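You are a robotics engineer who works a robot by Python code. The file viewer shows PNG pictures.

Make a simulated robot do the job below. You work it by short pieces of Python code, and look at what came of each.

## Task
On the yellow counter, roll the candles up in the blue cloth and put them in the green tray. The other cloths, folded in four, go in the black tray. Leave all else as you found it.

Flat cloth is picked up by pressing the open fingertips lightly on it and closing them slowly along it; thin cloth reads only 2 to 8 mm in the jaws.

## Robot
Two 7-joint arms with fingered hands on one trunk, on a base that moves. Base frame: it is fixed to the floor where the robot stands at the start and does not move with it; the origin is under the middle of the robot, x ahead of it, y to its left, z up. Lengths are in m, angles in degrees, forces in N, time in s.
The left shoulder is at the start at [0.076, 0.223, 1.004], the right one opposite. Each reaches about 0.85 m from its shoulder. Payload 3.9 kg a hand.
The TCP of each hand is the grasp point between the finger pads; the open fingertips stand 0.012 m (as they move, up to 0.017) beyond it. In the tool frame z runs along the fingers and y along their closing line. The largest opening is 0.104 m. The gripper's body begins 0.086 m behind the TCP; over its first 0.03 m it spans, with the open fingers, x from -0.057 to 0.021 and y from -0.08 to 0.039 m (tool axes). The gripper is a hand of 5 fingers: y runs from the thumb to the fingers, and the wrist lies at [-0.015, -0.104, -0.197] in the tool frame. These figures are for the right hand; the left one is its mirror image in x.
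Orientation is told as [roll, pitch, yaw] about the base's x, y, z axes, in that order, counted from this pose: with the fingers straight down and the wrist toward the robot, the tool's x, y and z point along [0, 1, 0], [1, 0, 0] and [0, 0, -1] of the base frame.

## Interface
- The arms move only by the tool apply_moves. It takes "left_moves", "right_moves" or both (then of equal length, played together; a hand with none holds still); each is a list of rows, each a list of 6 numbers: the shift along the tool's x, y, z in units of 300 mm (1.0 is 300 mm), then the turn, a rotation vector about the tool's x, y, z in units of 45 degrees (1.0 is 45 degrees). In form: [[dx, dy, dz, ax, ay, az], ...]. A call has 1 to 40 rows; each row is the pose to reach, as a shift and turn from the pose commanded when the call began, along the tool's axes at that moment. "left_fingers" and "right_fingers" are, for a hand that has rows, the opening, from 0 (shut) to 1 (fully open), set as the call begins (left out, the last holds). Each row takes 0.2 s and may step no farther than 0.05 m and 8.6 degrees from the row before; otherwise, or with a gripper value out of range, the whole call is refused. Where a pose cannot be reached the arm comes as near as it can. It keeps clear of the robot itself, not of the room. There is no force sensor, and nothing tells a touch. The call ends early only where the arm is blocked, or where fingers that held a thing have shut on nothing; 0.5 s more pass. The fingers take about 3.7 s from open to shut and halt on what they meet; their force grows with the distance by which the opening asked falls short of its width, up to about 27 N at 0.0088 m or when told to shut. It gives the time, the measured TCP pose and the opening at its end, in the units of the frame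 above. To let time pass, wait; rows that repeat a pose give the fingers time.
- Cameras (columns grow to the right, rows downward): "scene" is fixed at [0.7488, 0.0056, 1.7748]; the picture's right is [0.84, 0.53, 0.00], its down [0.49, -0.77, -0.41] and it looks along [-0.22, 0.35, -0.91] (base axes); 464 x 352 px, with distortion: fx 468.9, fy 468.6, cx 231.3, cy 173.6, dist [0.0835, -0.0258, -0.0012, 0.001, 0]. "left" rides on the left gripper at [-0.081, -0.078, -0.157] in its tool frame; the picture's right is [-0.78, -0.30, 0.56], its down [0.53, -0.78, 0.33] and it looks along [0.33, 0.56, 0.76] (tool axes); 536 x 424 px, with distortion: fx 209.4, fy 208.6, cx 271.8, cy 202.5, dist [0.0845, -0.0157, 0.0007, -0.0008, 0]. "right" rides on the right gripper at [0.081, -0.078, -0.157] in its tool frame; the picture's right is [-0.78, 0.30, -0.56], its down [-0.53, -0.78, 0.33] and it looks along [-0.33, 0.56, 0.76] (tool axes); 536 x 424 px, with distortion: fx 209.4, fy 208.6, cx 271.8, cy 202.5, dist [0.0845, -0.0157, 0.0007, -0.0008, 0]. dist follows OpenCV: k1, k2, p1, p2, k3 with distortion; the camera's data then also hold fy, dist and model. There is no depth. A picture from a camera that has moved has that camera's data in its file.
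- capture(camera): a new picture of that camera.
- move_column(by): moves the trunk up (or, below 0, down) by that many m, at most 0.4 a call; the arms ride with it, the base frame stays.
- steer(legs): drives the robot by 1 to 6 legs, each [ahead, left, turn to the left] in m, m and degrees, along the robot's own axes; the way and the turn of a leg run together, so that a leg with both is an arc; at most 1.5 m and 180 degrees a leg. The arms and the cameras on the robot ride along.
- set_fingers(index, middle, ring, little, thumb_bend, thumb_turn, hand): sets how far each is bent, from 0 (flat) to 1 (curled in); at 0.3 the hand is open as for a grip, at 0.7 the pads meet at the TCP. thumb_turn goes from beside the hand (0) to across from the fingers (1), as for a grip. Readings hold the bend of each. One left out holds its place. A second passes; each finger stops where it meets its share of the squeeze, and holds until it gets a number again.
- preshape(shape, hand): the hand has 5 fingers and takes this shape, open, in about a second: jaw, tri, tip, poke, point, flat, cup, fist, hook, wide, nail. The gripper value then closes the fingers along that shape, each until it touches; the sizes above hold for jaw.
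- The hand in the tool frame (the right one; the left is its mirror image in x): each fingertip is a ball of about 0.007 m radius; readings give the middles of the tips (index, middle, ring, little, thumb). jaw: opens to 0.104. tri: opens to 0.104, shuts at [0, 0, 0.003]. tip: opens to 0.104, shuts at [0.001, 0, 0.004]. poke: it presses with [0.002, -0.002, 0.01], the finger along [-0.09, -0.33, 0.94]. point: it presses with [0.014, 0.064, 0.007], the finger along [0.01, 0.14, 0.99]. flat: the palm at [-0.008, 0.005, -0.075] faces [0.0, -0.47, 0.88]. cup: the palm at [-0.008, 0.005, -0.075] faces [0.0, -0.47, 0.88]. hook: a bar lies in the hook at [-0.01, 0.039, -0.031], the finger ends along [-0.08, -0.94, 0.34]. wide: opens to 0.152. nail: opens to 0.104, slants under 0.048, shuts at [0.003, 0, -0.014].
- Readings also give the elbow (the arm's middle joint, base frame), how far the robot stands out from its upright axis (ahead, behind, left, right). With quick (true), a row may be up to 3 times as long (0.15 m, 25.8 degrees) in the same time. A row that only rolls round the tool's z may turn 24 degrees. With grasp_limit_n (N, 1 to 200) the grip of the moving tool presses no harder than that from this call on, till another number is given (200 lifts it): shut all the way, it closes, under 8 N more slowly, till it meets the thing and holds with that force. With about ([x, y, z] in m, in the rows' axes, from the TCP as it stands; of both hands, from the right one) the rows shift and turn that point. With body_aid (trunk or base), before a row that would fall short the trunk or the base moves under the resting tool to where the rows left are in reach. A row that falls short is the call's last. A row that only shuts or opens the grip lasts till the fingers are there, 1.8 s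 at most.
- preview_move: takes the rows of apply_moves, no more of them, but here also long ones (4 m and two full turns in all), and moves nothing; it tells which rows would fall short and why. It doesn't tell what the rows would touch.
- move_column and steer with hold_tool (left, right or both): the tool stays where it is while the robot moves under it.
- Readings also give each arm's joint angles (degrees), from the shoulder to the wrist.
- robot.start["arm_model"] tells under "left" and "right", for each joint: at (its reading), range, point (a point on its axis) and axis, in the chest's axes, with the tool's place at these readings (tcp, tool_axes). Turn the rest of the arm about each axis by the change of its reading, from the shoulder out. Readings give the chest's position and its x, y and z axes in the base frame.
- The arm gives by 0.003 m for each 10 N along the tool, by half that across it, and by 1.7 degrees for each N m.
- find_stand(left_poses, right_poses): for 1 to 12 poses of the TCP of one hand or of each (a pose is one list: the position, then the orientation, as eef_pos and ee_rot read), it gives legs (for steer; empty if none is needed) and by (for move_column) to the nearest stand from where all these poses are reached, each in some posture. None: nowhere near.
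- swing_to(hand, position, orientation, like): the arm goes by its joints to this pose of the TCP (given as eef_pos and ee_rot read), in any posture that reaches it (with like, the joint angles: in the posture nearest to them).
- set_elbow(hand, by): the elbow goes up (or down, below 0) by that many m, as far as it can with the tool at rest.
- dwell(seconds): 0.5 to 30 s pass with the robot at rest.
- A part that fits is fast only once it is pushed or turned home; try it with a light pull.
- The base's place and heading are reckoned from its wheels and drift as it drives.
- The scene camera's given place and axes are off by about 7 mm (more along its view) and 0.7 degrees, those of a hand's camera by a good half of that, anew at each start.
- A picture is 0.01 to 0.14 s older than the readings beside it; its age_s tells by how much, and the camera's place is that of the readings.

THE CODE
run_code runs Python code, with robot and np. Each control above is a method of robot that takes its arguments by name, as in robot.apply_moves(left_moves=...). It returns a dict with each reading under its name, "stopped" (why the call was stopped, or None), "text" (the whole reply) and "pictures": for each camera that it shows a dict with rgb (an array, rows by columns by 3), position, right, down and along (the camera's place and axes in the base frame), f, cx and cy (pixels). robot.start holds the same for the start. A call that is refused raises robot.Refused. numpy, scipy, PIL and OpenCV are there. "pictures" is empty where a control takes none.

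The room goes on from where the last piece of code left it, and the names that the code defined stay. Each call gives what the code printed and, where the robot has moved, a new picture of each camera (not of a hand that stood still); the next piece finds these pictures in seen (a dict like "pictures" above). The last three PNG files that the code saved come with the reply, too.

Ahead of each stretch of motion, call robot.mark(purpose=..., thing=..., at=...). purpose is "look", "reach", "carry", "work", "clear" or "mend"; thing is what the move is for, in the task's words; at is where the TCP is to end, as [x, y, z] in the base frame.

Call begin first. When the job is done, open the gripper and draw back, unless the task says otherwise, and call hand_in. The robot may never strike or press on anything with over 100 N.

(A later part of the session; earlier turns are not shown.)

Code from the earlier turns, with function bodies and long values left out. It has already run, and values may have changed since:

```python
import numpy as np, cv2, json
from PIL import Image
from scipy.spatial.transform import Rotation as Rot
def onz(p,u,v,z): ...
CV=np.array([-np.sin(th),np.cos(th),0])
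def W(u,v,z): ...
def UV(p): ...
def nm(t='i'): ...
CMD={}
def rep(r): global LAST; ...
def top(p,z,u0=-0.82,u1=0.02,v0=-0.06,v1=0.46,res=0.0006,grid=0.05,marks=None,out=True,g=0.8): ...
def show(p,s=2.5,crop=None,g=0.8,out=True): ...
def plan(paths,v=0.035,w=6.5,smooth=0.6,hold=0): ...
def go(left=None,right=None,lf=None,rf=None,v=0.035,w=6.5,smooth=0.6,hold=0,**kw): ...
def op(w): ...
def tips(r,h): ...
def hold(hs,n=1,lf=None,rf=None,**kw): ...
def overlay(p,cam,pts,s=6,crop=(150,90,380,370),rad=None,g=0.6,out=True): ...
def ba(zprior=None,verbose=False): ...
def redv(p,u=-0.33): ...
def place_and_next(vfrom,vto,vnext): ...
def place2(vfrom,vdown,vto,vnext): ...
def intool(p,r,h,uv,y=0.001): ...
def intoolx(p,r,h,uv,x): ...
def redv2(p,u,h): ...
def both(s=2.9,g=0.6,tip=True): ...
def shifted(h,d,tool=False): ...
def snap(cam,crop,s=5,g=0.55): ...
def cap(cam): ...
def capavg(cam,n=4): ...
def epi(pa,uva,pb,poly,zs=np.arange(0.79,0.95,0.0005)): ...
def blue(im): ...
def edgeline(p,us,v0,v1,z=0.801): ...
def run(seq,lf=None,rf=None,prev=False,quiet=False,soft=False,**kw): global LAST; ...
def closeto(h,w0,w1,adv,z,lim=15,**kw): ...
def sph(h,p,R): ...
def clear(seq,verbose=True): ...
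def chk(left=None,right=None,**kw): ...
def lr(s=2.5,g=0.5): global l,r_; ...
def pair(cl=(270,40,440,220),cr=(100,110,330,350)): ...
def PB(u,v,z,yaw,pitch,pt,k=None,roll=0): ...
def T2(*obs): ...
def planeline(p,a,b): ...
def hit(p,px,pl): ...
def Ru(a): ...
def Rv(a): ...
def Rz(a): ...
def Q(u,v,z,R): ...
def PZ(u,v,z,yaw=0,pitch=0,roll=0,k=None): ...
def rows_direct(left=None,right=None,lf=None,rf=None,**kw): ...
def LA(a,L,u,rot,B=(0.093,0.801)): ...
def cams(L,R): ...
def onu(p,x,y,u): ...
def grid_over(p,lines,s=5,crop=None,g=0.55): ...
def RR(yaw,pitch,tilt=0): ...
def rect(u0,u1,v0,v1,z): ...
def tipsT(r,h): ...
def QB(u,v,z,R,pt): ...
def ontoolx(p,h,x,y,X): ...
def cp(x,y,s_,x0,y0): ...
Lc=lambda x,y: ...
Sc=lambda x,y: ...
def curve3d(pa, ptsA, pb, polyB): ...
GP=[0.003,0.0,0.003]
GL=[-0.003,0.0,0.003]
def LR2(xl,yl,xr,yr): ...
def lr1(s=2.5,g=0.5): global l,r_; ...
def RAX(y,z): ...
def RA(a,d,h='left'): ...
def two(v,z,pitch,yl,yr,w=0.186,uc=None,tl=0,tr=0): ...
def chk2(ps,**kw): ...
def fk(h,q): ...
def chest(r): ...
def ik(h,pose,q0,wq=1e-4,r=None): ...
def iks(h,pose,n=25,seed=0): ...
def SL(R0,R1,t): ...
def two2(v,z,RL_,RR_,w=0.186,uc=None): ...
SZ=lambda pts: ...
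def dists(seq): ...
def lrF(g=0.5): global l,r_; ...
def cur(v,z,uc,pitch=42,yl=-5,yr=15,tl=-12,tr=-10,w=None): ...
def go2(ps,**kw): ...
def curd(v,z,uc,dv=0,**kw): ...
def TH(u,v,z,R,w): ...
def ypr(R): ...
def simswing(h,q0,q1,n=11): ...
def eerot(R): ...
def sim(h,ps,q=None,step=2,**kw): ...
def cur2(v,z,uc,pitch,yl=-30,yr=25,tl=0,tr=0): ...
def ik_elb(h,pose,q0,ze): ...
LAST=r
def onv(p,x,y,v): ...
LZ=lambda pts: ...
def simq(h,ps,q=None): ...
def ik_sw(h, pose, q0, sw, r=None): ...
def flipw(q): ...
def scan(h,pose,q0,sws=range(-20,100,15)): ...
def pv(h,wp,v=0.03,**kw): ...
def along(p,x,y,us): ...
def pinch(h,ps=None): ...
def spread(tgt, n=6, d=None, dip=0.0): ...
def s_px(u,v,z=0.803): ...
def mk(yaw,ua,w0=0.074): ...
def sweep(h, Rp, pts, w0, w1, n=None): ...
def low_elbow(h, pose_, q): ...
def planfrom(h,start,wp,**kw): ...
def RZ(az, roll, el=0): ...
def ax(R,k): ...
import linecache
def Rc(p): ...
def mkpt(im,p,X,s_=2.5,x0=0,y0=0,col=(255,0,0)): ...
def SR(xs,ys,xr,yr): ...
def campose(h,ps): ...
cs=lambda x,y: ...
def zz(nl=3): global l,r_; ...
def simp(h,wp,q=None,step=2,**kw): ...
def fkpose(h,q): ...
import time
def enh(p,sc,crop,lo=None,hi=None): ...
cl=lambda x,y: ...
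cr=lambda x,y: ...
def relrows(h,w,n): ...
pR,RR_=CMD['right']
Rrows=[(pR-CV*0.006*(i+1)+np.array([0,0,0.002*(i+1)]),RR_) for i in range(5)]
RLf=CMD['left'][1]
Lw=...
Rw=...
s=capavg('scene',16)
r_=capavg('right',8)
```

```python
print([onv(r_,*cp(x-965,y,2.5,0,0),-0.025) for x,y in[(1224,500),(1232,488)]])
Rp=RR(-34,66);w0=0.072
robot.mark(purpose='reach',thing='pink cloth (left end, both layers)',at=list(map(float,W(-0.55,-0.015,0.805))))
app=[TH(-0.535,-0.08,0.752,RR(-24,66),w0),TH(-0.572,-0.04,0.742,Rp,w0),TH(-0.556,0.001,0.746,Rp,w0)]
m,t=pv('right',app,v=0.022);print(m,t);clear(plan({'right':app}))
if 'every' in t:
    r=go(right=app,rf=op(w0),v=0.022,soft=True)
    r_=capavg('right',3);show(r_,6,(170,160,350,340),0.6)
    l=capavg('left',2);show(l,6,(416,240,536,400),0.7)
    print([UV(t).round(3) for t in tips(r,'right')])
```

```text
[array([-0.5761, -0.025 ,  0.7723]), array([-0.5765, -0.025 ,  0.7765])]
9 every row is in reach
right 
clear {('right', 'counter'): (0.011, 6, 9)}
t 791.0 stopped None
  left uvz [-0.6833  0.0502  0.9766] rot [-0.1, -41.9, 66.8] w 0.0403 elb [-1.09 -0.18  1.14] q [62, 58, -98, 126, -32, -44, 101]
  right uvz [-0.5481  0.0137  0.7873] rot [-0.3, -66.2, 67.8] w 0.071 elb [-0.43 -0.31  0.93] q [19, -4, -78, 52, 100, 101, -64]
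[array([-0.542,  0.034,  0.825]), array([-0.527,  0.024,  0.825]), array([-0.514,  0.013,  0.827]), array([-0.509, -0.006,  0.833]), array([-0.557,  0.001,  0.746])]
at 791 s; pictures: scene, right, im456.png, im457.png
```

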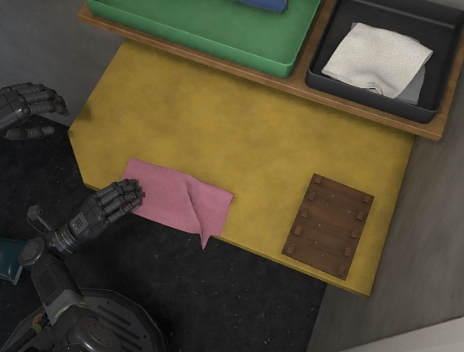

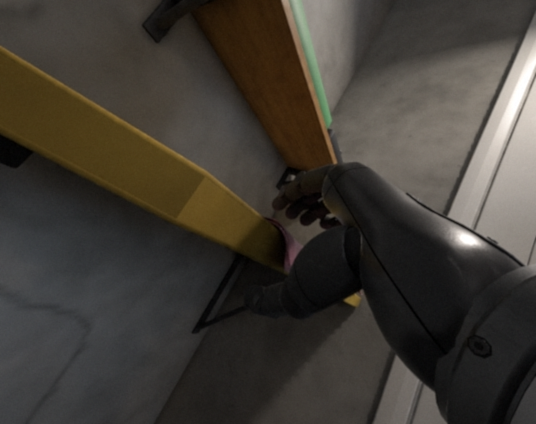

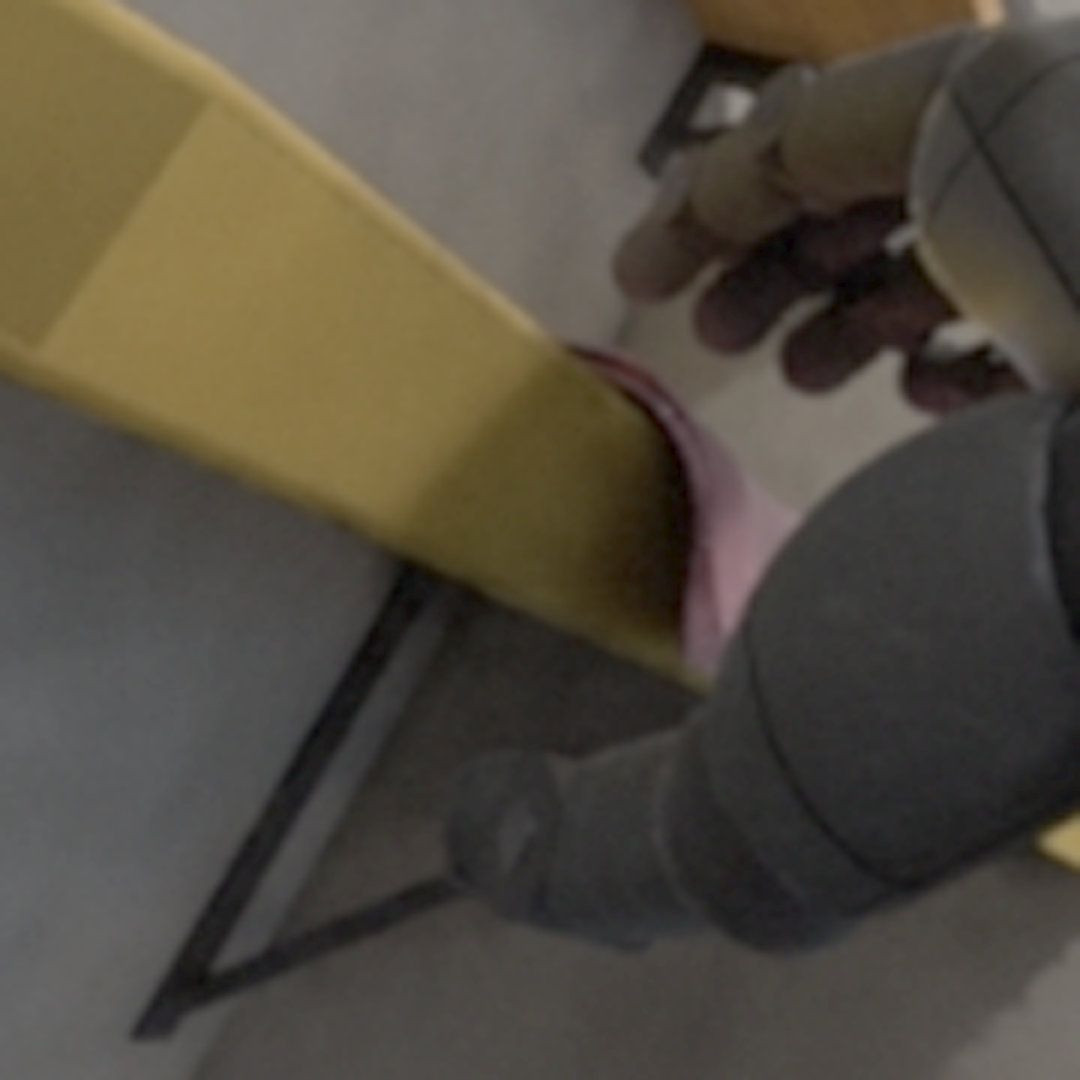

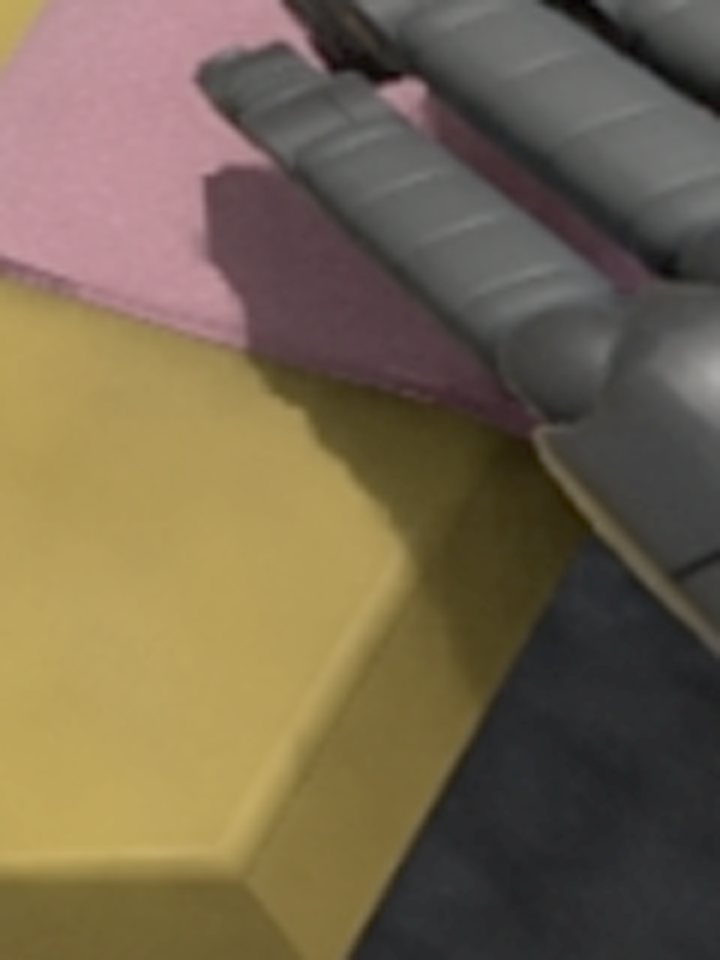

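```python
pts=[(-0.556,0.001,0.746),(-0.552,0.0,0.759),(-0.550,-0.011,0.769),(-0.550,-0.018,0.781),(-0.550,-0.023,0.793)]
r=run({'right':sweep('right',Rp,pts,w0,0.022)},rf=op(0.022),soft=True)
r_=capavg('right',4);show(r_,8,(210,180,340,310),0.5)
l=capavg('left',3);show(l,6,(416,240,536,400),0.7)
s=capavg('scene',3);top(s,0.80,u0=-0.64,u1=-0.42,v0=-0.11,v1=0.11,res=0.0003,marks=[(-0.550,-0.02)])
print([UV(t).round(3) for t in tips(r,'right')])
```

```text
t 793.2 stopped None
  left uvz [-0.6833  0.0499  0.9767] rot [-0.1, -41.9, 66.8] w 0.0403 elb [-1.09 -0.18  1.14] q [62, 58, -98, 126, -32, -43, 101]
  right uvz [-0.5474 -0.0192  0.8113] rot [-0.2, -66.2, 67.8] w 0.0201 elb [-0.41 -0.33  0.92] q [14, 0, -76, 66, 95, 103, -72]
[array([-0.546, -0.007,  0.826]), array([-0.533, -0.016,  0.826]), array([-0.519, -0.029,  0.828]), array([-0.514, -0.045,  0.835]), array([-0.55 , -0.023,  0.794])]
at 793 s; pictures: scene, right, im458.png, im459.png, top460.png
```

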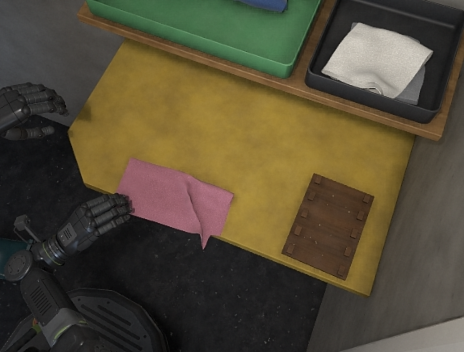

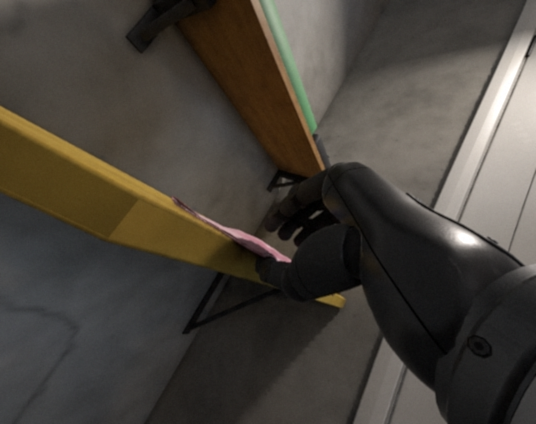

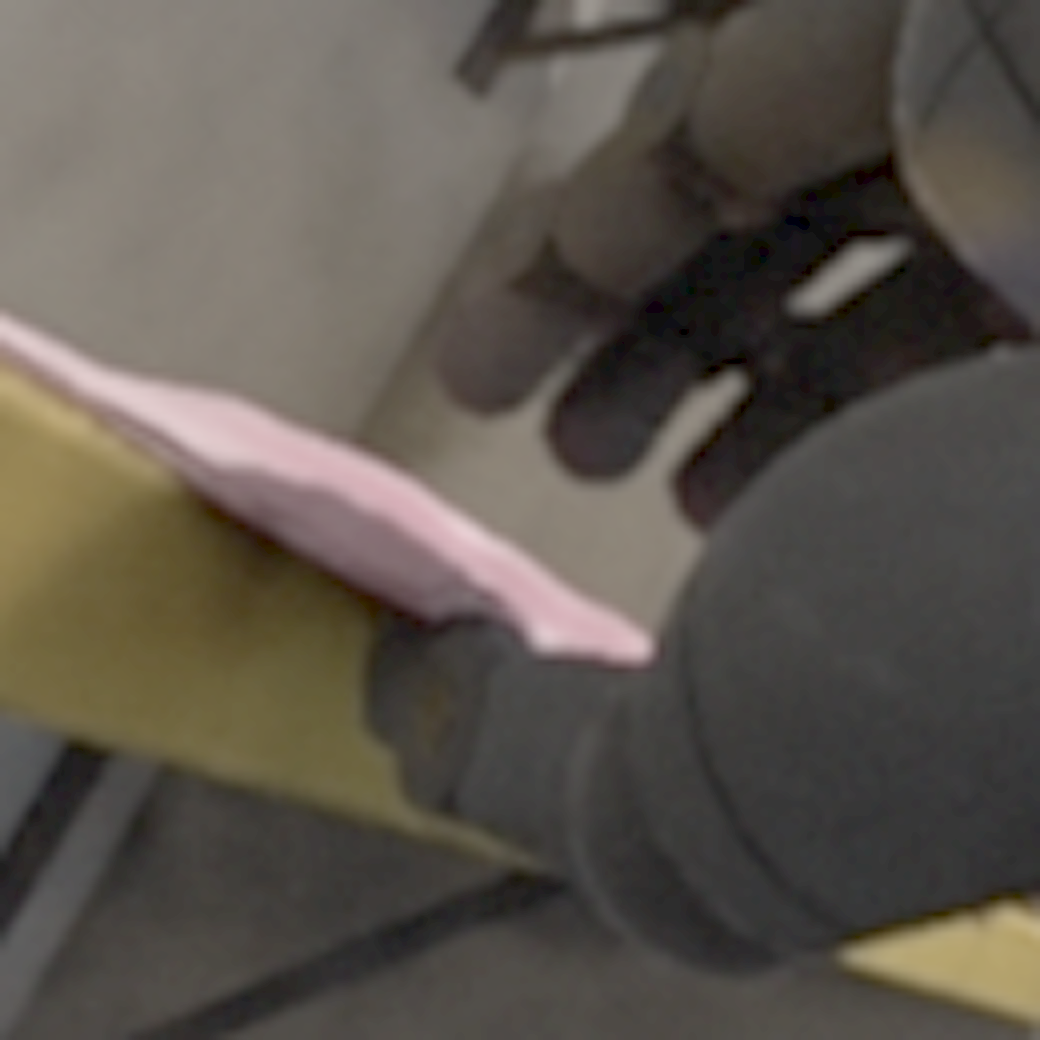

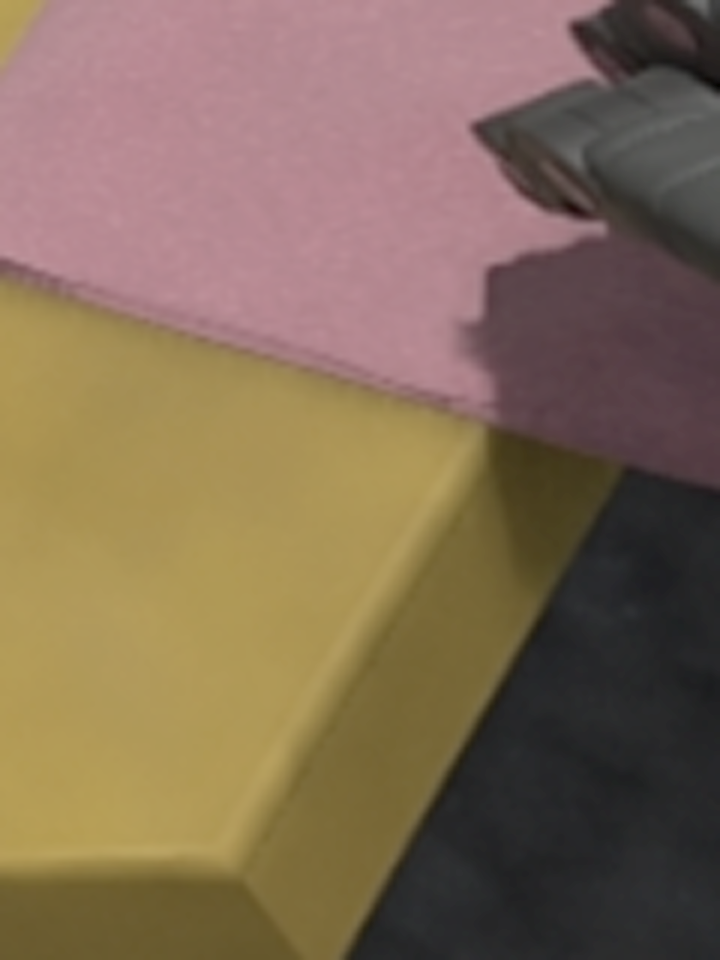

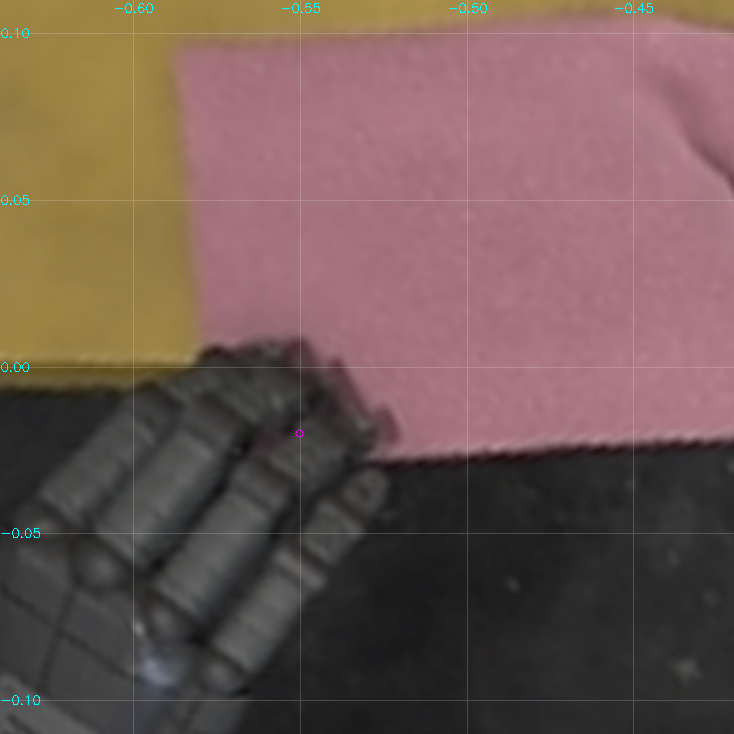

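```python
r_=capavg('right',16)
im=cv2.resize(r_['rgb'][225:290,225:305],None,fx=16,fy=16,interpolation=cv2.INTER_CUBIC)
im=np.ascontiguousarray((np.clip(im.astype(float)/70,0,1)**0.7*255).astype('u1'))
mkpt(im,r_,[UV(tips(LAST,'right')[4])],16,225,225,(0,255,255))
mkpt(im,r_,[(-0.577+0.004*i/3,-0.01*i,0.803) for i in range(5)],16,225,225,(255,0,0))
mkpt(im,r_,[(u,-0.032,0.803) for u in (-0.56,-0.55,-0.54,-0.53)],16,225,225,(0,255,0))
Image.fromarray(im).save(nm())
l=capavg('left',4)
print([UV(onz(l,*cp(x,y,6,416,240),z)).round(3) for x,y,z in[(490,420,0.803),(620,463,0.802),(719,490,0.801)]])
```

```text
[array([-0.575, -0.002,  0.803]), array([-0.574, -0.014,  0.802]), array([-0.573, -0.022,  0.801])]
at 793 s; pictures: i461.png
```

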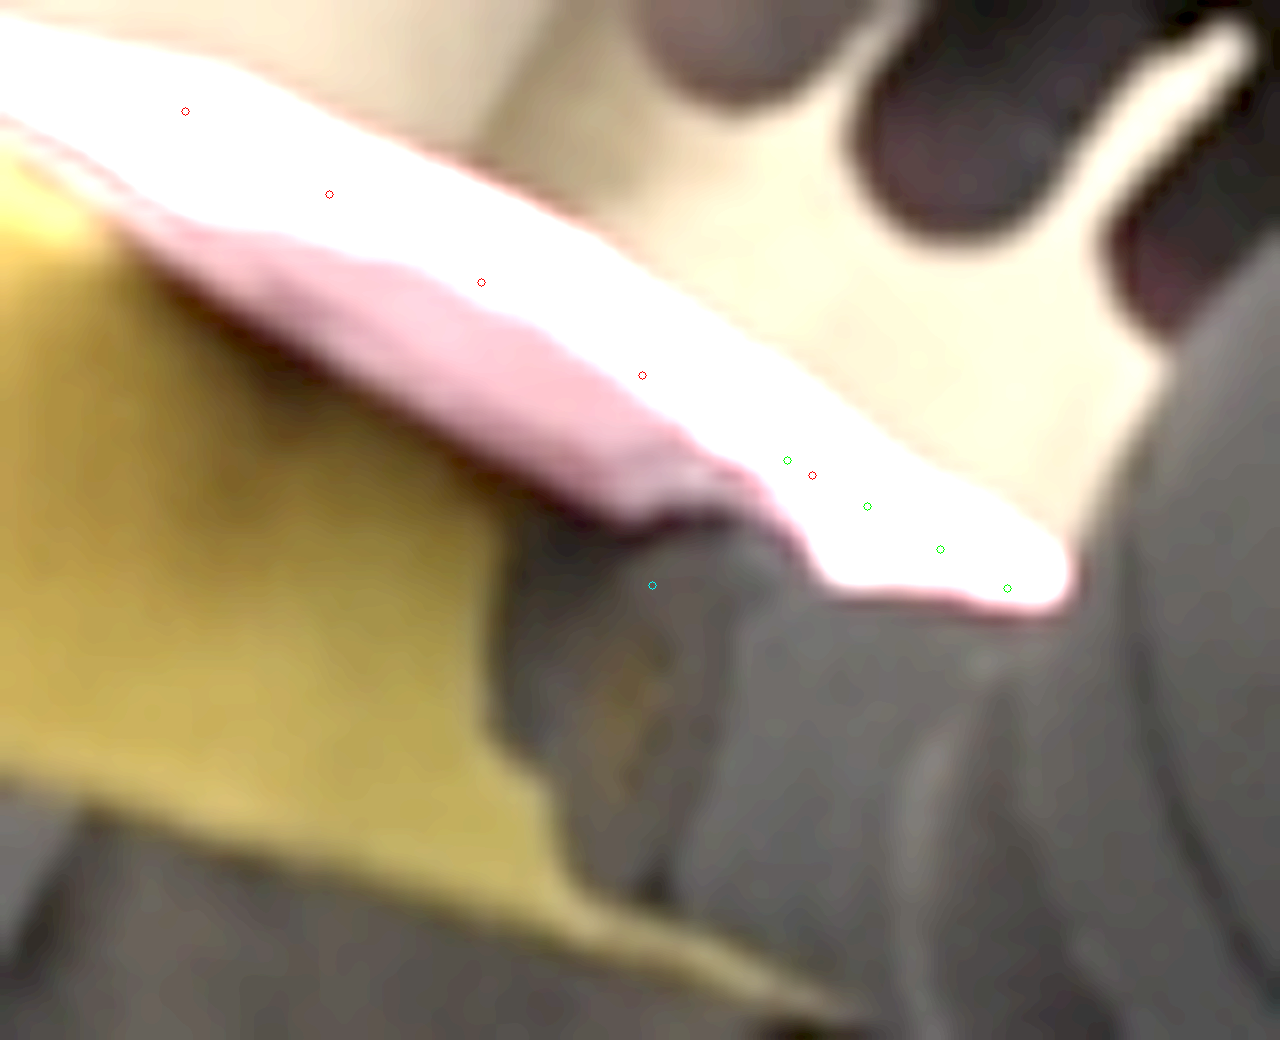

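```python
seq=[TH(-0.5495,-0.018,0.790,Rp,0.022),TH(-0.549,-0.013,0.789,Rp,0.022),TH(-0.549,-0.013,0.789,Rp,0.022)]
r=run({'right':seq},soft=True,quiet=True)
seq=sweep('right',Rp,[(-0.549,-0.013,0.79),(-0.549,-0.014,0.800)],0.022,0.0);seq+=[seq[-1]]*1
r=run({'right':seq},rf=0,soft=True,grasp_limit_n=22)
r_=capavg('right',6);show(r_,12,(220,200,320,290),0.45)
print([UV(t).round(3) for t in tips(r,'right')])
A_=[QB(-0.535,0.0,0.87,RR(-20,68),GP),QB(-0.495,0.045,0.96,RR(8,73),GP)]
simp('right',A_);print(pv('right',A_))
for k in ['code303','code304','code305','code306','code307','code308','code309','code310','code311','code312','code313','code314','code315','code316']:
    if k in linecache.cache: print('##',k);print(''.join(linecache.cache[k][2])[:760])
```

```text
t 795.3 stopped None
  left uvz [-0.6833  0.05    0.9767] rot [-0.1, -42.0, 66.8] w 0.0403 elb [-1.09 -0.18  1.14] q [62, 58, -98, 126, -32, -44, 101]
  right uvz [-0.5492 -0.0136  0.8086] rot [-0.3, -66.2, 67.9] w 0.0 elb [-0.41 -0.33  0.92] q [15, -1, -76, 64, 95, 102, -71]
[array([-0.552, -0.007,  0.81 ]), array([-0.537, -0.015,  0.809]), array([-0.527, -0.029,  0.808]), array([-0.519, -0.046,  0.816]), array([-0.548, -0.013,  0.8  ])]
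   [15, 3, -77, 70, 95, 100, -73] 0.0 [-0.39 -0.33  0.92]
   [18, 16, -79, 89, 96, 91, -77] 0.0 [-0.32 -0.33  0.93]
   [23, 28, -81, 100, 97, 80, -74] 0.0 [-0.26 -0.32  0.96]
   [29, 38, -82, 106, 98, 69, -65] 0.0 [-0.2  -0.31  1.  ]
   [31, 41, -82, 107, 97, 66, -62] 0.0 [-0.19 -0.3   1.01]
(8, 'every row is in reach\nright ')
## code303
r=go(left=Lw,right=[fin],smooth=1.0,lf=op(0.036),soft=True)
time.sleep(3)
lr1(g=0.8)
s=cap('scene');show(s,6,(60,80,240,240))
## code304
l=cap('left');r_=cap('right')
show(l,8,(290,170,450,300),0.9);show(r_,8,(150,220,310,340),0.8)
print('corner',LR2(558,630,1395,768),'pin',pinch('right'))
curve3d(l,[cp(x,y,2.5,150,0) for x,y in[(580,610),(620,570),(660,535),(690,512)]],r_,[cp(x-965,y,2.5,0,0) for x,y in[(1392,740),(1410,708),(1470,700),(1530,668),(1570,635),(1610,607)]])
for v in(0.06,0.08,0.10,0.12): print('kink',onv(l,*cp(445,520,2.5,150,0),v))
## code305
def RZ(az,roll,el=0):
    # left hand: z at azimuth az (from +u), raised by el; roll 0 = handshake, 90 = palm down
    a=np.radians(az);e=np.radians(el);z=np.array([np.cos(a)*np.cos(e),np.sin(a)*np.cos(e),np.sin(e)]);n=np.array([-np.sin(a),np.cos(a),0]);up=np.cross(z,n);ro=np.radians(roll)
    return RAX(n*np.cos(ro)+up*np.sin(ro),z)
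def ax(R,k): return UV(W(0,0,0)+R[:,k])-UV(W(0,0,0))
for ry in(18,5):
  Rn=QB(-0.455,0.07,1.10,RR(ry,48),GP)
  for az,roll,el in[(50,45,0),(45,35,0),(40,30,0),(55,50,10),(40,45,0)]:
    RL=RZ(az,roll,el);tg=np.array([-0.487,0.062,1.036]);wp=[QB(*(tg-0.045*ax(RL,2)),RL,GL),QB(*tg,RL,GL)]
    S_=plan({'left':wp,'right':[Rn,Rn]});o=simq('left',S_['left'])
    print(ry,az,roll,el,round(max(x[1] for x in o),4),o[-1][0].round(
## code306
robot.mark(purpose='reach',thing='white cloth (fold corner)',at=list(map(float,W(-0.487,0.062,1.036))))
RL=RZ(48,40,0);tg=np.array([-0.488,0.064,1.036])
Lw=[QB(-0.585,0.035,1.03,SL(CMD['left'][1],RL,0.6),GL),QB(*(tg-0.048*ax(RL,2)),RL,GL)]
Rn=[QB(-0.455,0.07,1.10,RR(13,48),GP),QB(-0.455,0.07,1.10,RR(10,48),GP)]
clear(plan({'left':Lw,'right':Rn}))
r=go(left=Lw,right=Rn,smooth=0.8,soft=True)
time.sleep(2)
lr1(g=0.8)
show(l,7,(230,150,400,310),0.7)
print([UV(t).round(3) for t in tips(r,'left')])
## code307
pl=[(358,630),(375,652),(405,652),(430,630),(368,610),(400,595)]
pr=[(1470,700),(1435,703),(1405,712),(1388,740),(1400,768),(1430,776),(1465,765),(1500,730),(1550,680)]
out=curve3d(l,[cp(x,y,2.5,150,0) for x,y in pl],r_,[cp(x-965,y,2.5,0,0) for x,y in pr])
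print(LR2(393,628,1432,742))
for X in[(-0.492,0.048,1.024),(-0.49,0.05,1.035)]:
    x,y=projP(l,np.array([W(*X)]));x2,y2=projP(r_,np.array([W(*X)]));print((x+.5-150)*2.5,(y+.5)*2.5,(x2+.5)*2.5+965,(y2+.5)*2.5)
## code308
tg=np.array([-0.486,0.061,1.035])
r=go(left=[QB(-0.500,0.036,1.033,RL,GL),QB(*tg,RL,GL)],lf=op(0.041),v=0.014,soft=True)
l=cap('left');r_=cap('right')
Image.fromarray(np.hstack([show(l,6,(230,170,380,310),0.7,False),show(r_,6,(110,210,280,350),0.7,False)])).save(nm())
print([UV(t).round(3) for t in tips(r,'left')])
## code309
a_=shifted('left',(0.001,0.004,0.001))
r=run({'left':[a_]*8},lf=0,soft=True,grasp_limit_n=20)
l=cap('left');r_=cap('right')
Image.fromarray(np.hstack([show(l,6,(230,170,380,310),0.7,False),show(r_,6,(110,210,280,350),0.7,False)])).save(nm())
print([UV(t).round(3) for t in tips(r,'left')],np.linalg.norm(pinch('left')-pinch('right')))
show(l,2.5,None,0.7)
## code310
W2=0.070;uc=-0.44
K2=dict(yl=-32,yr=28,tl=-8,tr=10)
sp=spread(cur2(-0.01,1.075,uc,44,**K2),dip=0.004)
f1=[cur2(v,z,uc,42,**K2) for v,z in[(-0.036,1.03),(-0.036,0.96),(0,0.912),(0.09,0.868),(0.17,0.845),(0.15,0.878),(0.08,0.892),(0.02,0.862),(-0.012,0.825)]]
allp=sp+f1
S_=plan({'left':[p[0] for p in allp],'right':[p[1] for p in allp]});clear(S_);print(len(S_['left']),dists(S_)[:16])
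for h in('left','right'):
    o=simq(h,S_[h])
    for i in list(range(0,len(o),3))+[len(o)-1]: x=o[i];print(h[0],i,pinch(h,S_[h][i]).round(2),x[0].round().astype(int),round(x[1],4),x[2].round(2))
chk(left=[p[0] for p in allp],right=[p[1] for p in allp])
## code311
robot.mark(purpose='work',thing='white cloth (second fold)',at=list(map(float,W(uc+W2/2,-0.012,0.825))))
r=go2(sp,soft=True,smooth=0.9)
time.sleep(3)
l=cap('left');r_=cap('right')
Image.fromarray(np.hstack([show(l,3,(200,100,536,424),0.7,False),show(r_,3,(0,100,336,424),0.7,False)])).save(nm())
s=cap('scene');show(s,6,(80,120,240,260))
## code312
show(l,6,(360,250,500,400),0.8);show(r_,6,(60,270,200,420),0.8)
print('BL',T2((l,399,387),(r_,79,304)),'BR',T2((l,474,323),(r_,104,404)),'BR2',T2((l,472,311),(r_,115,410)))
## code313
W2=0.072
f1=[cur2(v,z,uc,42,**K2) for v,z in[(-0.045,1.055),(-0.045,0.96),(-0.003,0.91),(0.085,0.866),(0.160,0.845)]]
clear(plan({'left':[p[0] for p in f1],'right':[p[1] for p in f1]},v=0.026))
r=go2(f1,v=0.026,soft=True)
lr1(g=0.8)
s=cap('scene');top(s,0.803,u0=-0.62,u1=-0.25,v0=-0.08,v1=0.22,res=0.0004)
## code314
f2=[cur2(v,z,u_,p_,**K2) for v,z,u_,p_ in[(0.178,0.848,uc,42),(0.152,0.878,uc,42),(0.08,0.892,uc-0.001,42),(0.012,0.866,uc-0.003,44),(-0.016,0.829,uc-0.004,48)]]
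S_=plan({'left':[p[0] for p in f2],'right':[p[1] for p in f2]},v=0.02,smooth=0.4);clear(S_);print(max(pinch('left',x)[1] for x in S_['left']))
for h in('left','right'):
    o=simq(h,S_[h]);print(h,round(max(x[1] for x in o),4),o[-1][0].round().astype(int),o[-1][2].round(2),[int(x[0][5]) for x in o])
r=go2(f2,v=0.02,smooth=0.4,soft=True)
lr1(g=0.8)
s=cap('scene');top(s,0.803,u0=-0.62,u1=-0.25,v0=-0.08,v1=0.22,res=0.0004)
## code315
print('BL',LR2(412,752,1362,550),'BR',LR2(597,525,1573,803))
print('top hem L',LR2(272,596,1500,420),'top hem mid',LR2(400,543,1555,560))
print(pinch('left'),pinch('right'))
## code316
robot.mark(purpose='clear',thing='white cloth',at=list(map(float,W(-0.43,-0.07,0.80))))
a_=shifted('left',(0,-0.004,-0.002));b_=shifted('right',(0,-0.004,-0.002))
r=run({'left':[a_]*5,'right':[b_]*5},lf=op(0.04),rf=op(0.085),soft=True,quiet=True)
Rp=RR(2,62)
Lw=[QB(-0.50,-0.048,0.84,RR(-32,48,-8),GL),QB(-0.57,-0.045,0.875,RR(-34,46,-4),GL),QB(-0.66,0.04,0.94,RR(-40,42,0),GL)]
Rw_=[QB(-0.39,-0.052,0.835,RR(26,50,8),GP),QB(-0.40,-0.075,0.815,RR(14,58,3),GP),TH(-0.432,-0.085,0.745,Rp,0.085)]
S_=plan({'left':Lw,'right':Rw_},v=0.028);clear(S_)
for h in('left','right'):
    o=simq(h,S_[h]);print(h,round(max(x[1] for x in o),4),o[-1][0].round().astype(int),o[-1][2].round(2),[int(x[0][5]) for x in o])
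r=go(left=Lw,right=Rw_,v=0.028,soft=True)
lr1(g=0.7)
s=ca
at 796 s; pictures: scene, right, im462.png
```

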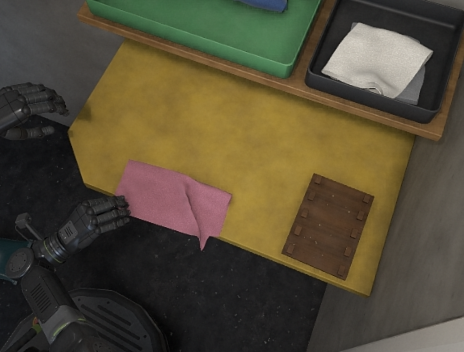

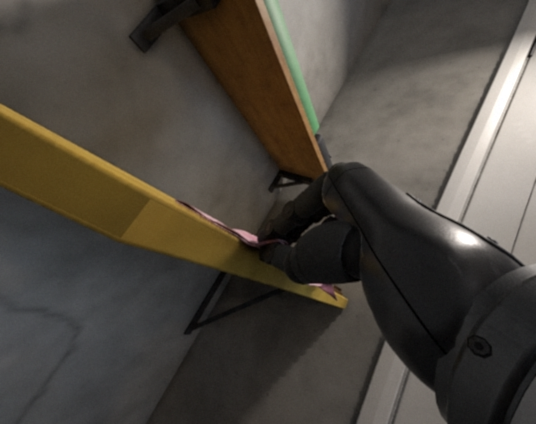

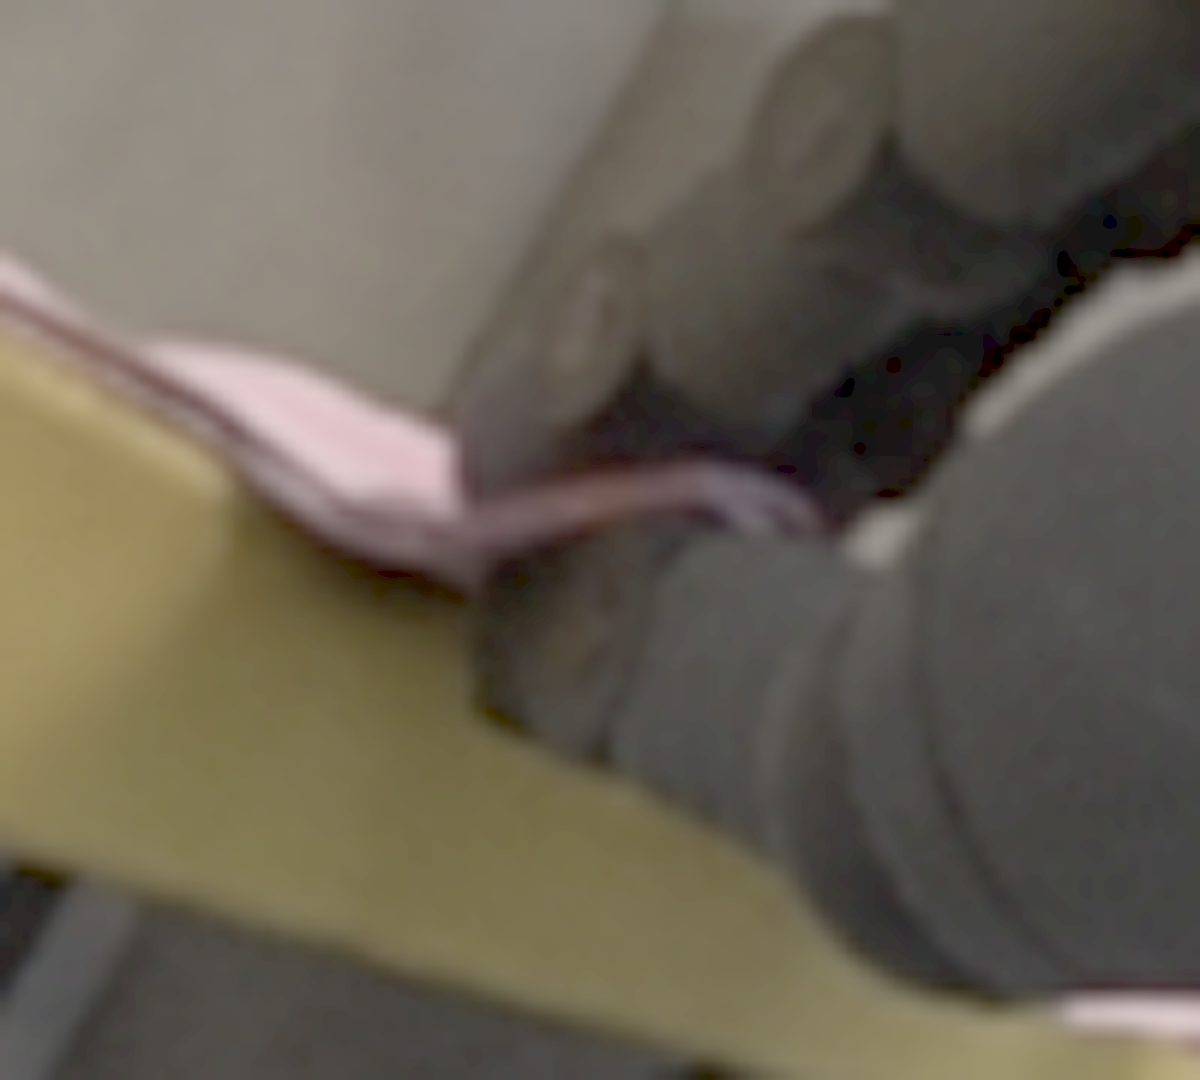

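```python
robot.mark(purpose='work',thing='pink cloth (hang the strip for the second fold)',at=list(map(float,W(-0.455,0.07,1.10))))
A_=[QB(-0.535,0.005,0.865,RR(-20,68),GP),QB(-0.495,0.045,0.945,RR(10,72),GP)]
r=go(right=A_,v=0.028,soft=True)
r=robot.set_elbow(hand='right',by=-(UV(r['right_elbow'])[2]-0.932));rep(r)
def jpath(h,tgt,qguess,sw,n=8):
    q0=np.array(LAST[h+'_joint angles'],float)
    q1,e,el=ik_sw(h,tgt,np.array(qguess,float),sw);print(q1.round(),round(e,5),el)
    p0=fkpose(h,q0);dp=CMD[h][0]-p0[0];dR=CMD[h][1]@p0[1].T;wps=[]
    for t in np.linspace(0,1,n+1)[1:]:
        p_=fkpose(h,q0+(q1-q0)*t);wps.append((p_[0]+dp*(1-t),Rot.from_rotvec(Rot.from_matrix(dR).as_rotvec()*(1-t)).as_matrix()@p_[1]))
    return wps
wps=jpath('right',QB(-0.455,0.07,1.10,RR(12,48),GP),[20,20,-10,125,30,-55,0],20)
print([pinch('right',p).round(3).tolist() for p in wps]);simp('right',wps,step=1);print(pv('right',wps))
lr1(g=0.7)
```

```text
t 797.9 stopped None
  left uvz [-0.6827  0.0503  0.9767] rot [-0.1, -41.9, 66.8] w 0.0403 elb [-1.09 -0.18  1.14] q [62, 58, -98, 126, -32, -43, 101]
  right uvz [-0.4916  0.0425  0.9453] rot [-0.4, -72.1, 111.9] w 0.0 elb [-0.19 -0.3   1.02] q [32, 41, -84, 105, 96, 66, -59]
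t 800.0 stopped None
  left uvz [-0.683   0.05    0.9767] rot [-0.1, -41.9, 66.8] w 0.0403 elb [-1.09 -0.18  1.14] q [62, 58, -98, 126, -32, -43, 101]
  right uvz [-0.4916  0.0423  0.9458] rot [-0.3, -72.0, 111.8] w 0.0 elb [-0.27 -0.42  0.94] q [0, 26, -39, 106, 69, 33, -53]
[ 16.  17. -14. 132.  11. -56.  13.] 0.0 [-0.3021 -0.3293  0.9372]
[[-0.525, 0.05, 0.983], [-0.546, 0.051, 1.013], [-0.557, 0.052, 1.034], [-0.557, 0.055, 1.049], [-0.546, 0.06, 1.061], [-0.525, 0.066, 1.073], [-0.493, 0.07, 1.086], [-0.455, 0.07, 1.1]]
   [2, 27, -39, 107, 69, 30, -52] 0.0 [-0.26 -0.41  0.94]
   [5, 28, -40, 109, 70, 25, -51] 0.0 [-0.25 -0.4   0.94]
   [7, 29, -39, 112, 74, 17, -53] 0.0 [-0.25 -0.38  0.95]
   [17, 35, -46, 116, 102, 17, -74] 0.0001 [-0.22 -0.35  0.98]
   [31, 43, -58, 120, 127, 24, -88] 0.0001 [-0.18 -0.31  1.03]
   [41, 48, -65, 124, 145, 31, -97] 0.0 [-0.15 -0.29  1.07]
   [47, 51, -67, 127, 156, 38, -101] 0.0 [-0.14 -0.28  1.09]
   [51, 53, -68, 129, 164, 45, -103] 0.0 [-0.13 -0.28  1.11]
   [75, 57, -93, 131, 164, 55, -86] 0.0003 [-0.12 -0.26  1.18]
   [100, 54, -119, 132, 164, 61, -70] 0.0004 [-0.13 -0.24  1.26]
   [100, 54, -119, 132, 164, 61, -70] 0.0004 [-0.13 -0.24  1.26]
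(11, 'every row is in reach\nright ')
at 800 s; pictures: scene, right, i463.png
```

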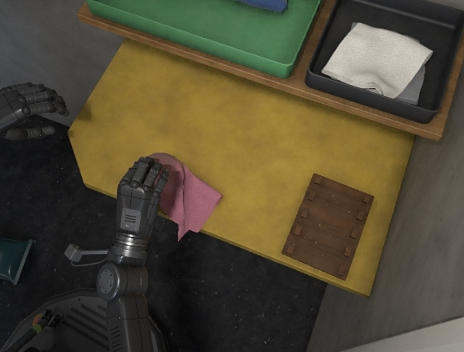

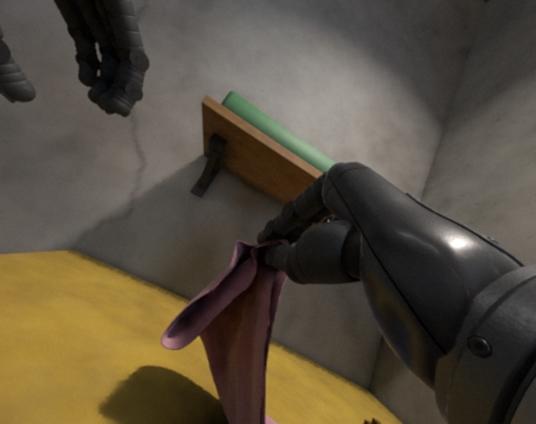

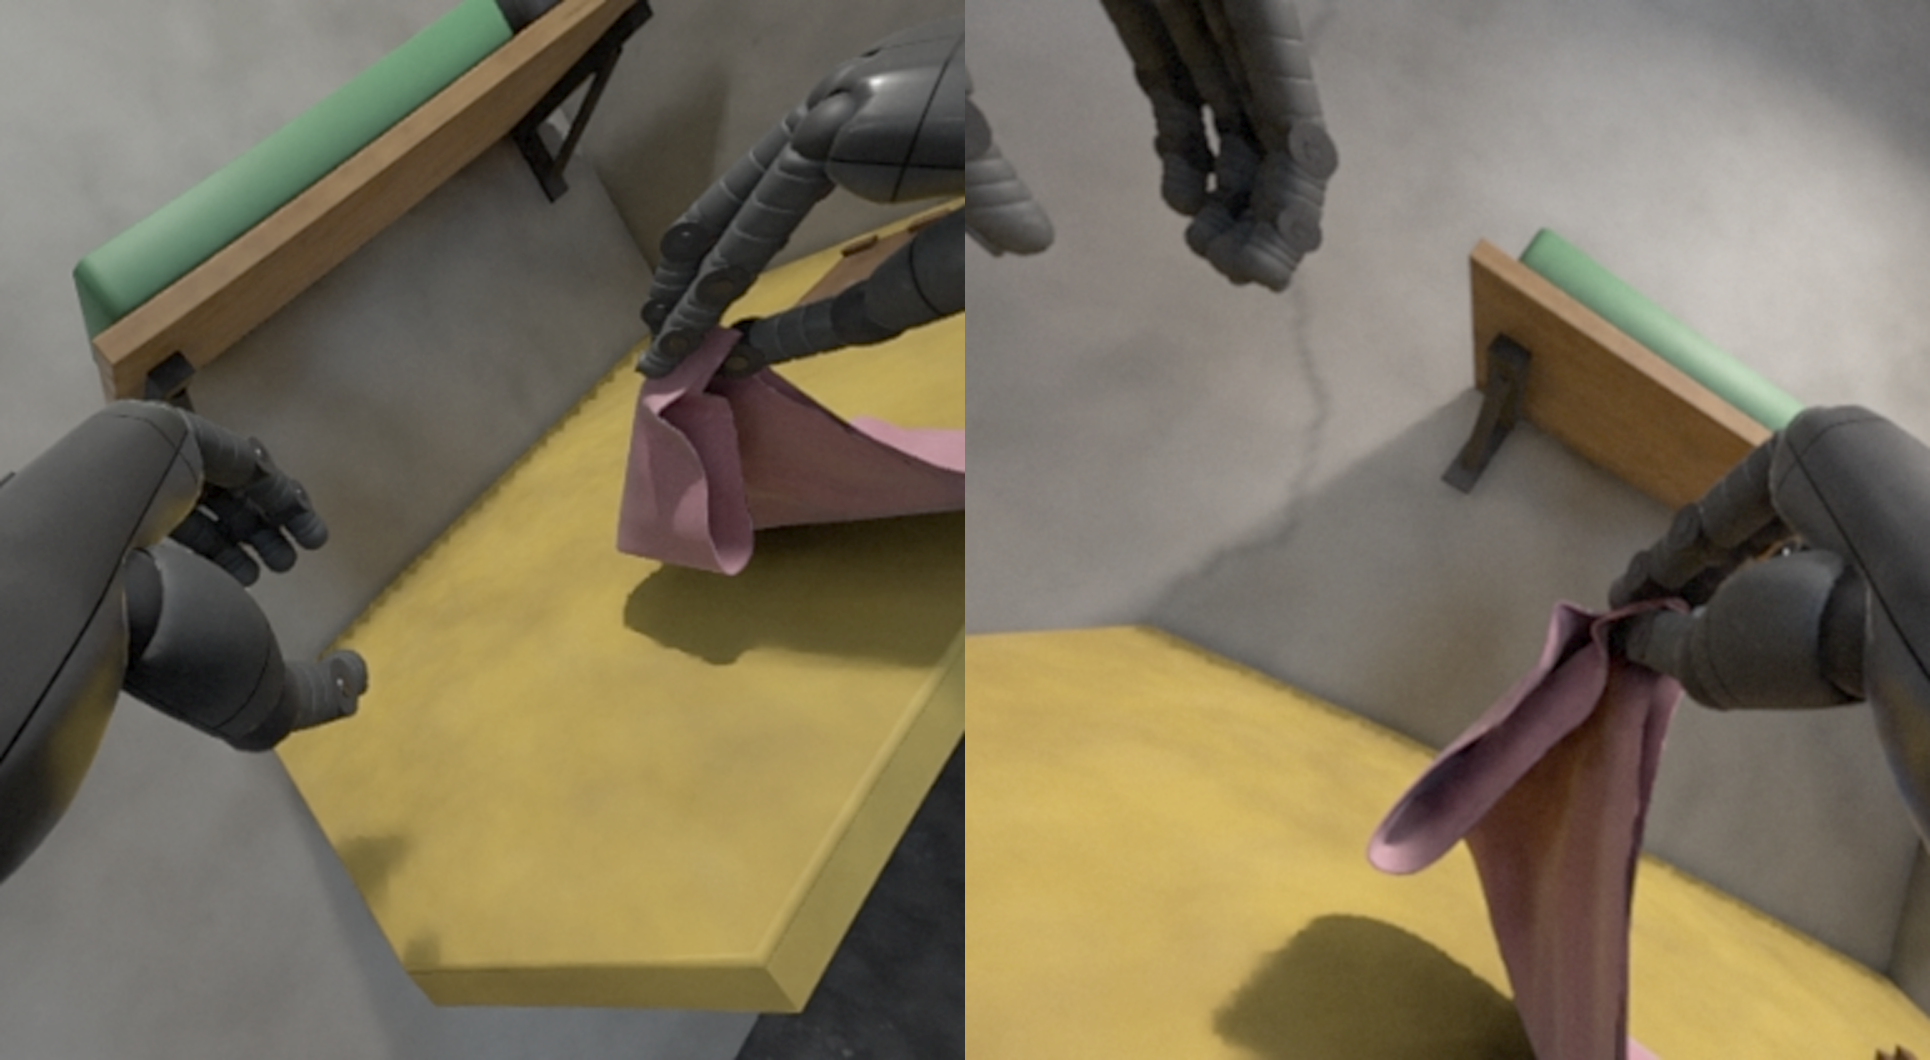

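```python
res=[]
q0=np.array(LAST['right_joint angles'],float)
for yaw in (20,30,40):
  for pit in (60,70,78):
    for (u_,z_) in [(-0.49,1.0),(-0.47,1.0),(-0.51,1.0)]:
        wp=[QB(u_,0.055,z_,RR(yaw,pit),GP),QB(-0.47,0.07,1.07,RR((yaw+20)/2,pit-14),GP),QB(-0.455,0.07,1.10,RR(16,48),GP)]
        sq=plan({'right':wp},v=0.03)['right'];o=simq('right',sq)
        q=o[-1][0]
        if q[5]<0: res.append((yaw,pit,u_,len(sq),q.round().astype(int).tolist(),[x[0][4:6].round().astype(int).tolist() for x in o[:7]]))
for x in res: print(x)
```

```text
(40, 60, -0.47, 11, [17, 23, -15, 131, 17, -53, 14], [[71, 29], [73, 23], [74, 18], [72, 16], [68, 15], [72, 6], [53, -18]])
at 800 s; pictures: none, as the robot has not moved
```

```python
for yaw,sw in [(20,22),(25,22),(25,15),(30,20),(20,10),(25,8)]:
    w_=jpath('right',QB(-0.455,0.07,1.10,RR(yaw,48),GP),[20,20,-10,125,35,-55,0],sw)
    o=simq('right',plan({'right':w_})['right']);print(yaw,sw,'minu',min(pinch('right',p)[0] for p in w_).round(3),[x[0][4:6].round().astype(int).tolist() for x in o])
b=low_elbow('right',CMD['right'],LAST['right_joint angles']);print(b)
for sw in (20,12):
    q,e,el=ik_sw('right',CMD['right'],q0,sw)
    o=simq('right',plan({'right':[QB(-0.455,0.07,1.10,RR(14,48),GP)]})['right'],q);print(sw,el,q.round(),[x[0][4:6].round().astype(int).tolist() for x in o])
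o=simq('right',plan({'right':[QB(-0.455,0.07,1.10,RR(14,48),GP)]})['right'],b[0]);print([x[0][4:6].round().astype(int).tolist() for x in o])
```

```text
[ 16.  20. -10. 129.  27. -53.   4.] 0.0 [-0.2846 -0.33    0.9433]
20 22 minu -0.538 [[69, 30], [71, 24], [76, 15], [104, 17], [128, 23], [146, 28], [160, 33], [164, 39], [164, 44]]
[ 16.  20.  -7. 127.  38. -52.  -4.] 0.0 [-0.2798 -0.3282  0.9459]
25 22 minu -0.527 [[70, 29], [73, 22], [79, 12], [63, -13], [53, -30], [46, -42], [41, -52], [39, -57]]
[ 16.  14.  -3. 127.  39. -56. -10.] 0.0 [-0.3112 -0.3253  0.9357]
25 15 minu -0.528 [[70, 29], [73, 23], [81, 11], [114, 19], [136, 23], [154, 27], [164, 31], [164, 34]]
[ 17.  19.  -4. 124.  48. -54. -13.] 0.0 [-0.2838 -0.3234  0.9458]
30 20 minu -0.518 [[70, 29], [74, 22], [81, 11], [110, 16], [130, 19], [148, 21], [164, 23], [164, 24]]
[ 15.   9.  -3. 129.  30. -58.  -8.] 0.0 [-0.34   -0.3272  0.928 ]
20 10 minu -0.538 [[70, 30], [72, 24], [77, 16], [105, 18], [129, 24], [147, 29], [161, 34], [164, 40], [164, 44]]
[ 16.   8.   0. 127.  39. -60. -16.] 0.0 [-0.3436 -0.3212  0.9292]
25 8 minu -0.529 [[70, 30], [72, 24], [77, 16], [102, 16], [125, 21], [143, 25], [158, 28], [164, 32], [164, 34]]
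(array([-10.8565,   5.3722, -16.0743, 105.0729,   6.6723,  16.1228,  -4.9542]), array([-0.3795, -0.4685,  0.912 ]), np.float64(3.250428164486202))
20 [-0.3143 -0.4474  0.9205] [ -6.  17. -28. 105.  51.  23. -41.] [[53, 13], [108, 25], [134, 35], [153, 42], [164, 50], [164, 56]]
12 [-0.3446 -0.4593  0.9149] [ -9.  12. -22. 105.  33.  19. -28.] [[34, 10], [32, -6], [27, -24], [23, -40], [21, -54], [20, -62]]
[[7, 9], [8, -5], [10, -21], [12, -36], [15, -49], [17, -57]]
at 800 s; pictures: none, as the robot has not moved
```

```python
r=robot.set_elbow(hand='right',by=-0.035);rep(r)
fin=[QB(-0.455,0.07,1.10,RR(12,48),GP)]
q=simp('right',fin,step=1)
RL=RZ(40,40,0)
Lw=[QB(-0.585,0.02,1.025,RL,GL)]
simp('left',Lw);chk(Lw,fin,smooth=1.0)
if q[5]<0 and abs(q[4])<80:
    r=go(left=Lw,right=fin,smooth=1.0,soft=True,v=0.03)
    time.sleep(3); lr(g=0.6); s=cap('scene');show(s,6,(60,80,240,240))
```

```text
t 801.4 stopped None
  left uvz [-0.6833  0.0497  0.9772] rot [-0.1, -42.0, 66.8] w 0.0403 elb [-1.09 -0.18  1.14] q [62, 58, -98, 126, -32, -43, 101]
  right uvz [-0.4922  0.0421  0.9459] rot [0.1, -72.0, 111.5] w 0.0 elb [-0.34 -0.46  0.92] q [-9, 12, -22, 106, 34, 19, -28]
   [-9, 10, -19, 110, 34, 10, -30] 0.0 [-0.36 -0.46  0.91]
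   [-9, 4, -12, 117, 32, -6, -30] 0.0 [-0.39 -0.46  0.91]
   [-6, -2, -7, 124, 27, -24, -26] 0.0 [-0.42 -0.44  0.91]
   [0, -5, -3, 129, 21, -40, -22] 0.0 [-0.43 -0.4   0.91]
   [8, -6, -2, 131, 18, -54, -17] 0.0 [-0.43 -0.36  0.92]
   [13, -6, -1, 132, 17, -62, -15] 0.0 [-0.43 -0.33  0.92]
   [13, -6, -1, 132, 17, -62, -15] 0.0 [-0.43 -0.33  0.92]
   [60, 58, -96, 125, -35, -43, 105] 0.0 [-1.09 -0.19  1.14]
   [53, 56, -92, 124, -47, -45, 119] 0.0 [-1.09 -0.19  1.11]
   [47, 52, -89, 122, -58, -50, 133] 0.0 [-1.07 -0.2   1.09]
   [42, 47, -88, 119, -67, -56, 144] 0.0 [-1.05 -0.2   1.06]
   [38, 41, -86, 115, -74, -62, 154] 0.0 [-1.03 -0.2   1.03]
   [35, 35, -85, 111, -79, -68, 162] 0.0 [-1.   -0.2   1.01]
   [35, 33, -85, 110, -80, -70, 164] 0.0 [-0.99 -0.2   1.  ]
clear {}
13 rows every row is in reach
left 
t 804.7 stopped None
  left uvz [-0.5877  0.0193  1.0227] rot [-90.3, -39.7, 141.7] w 0.0403 elb [-0.99 -0.2   1.  ] q [34, 33, -84, 110, -81, -70, 164]
  right uvz [-0.4516  0.068   1.1014] rot [0.1, -48.2, 113.6] w 0.0 elb [-0.35 -0.33  0.92] q [13, 7, -8, 133, 14, -58, 1]
at 806 s; pictures: scene, right, left, i464.png, im465.png
```

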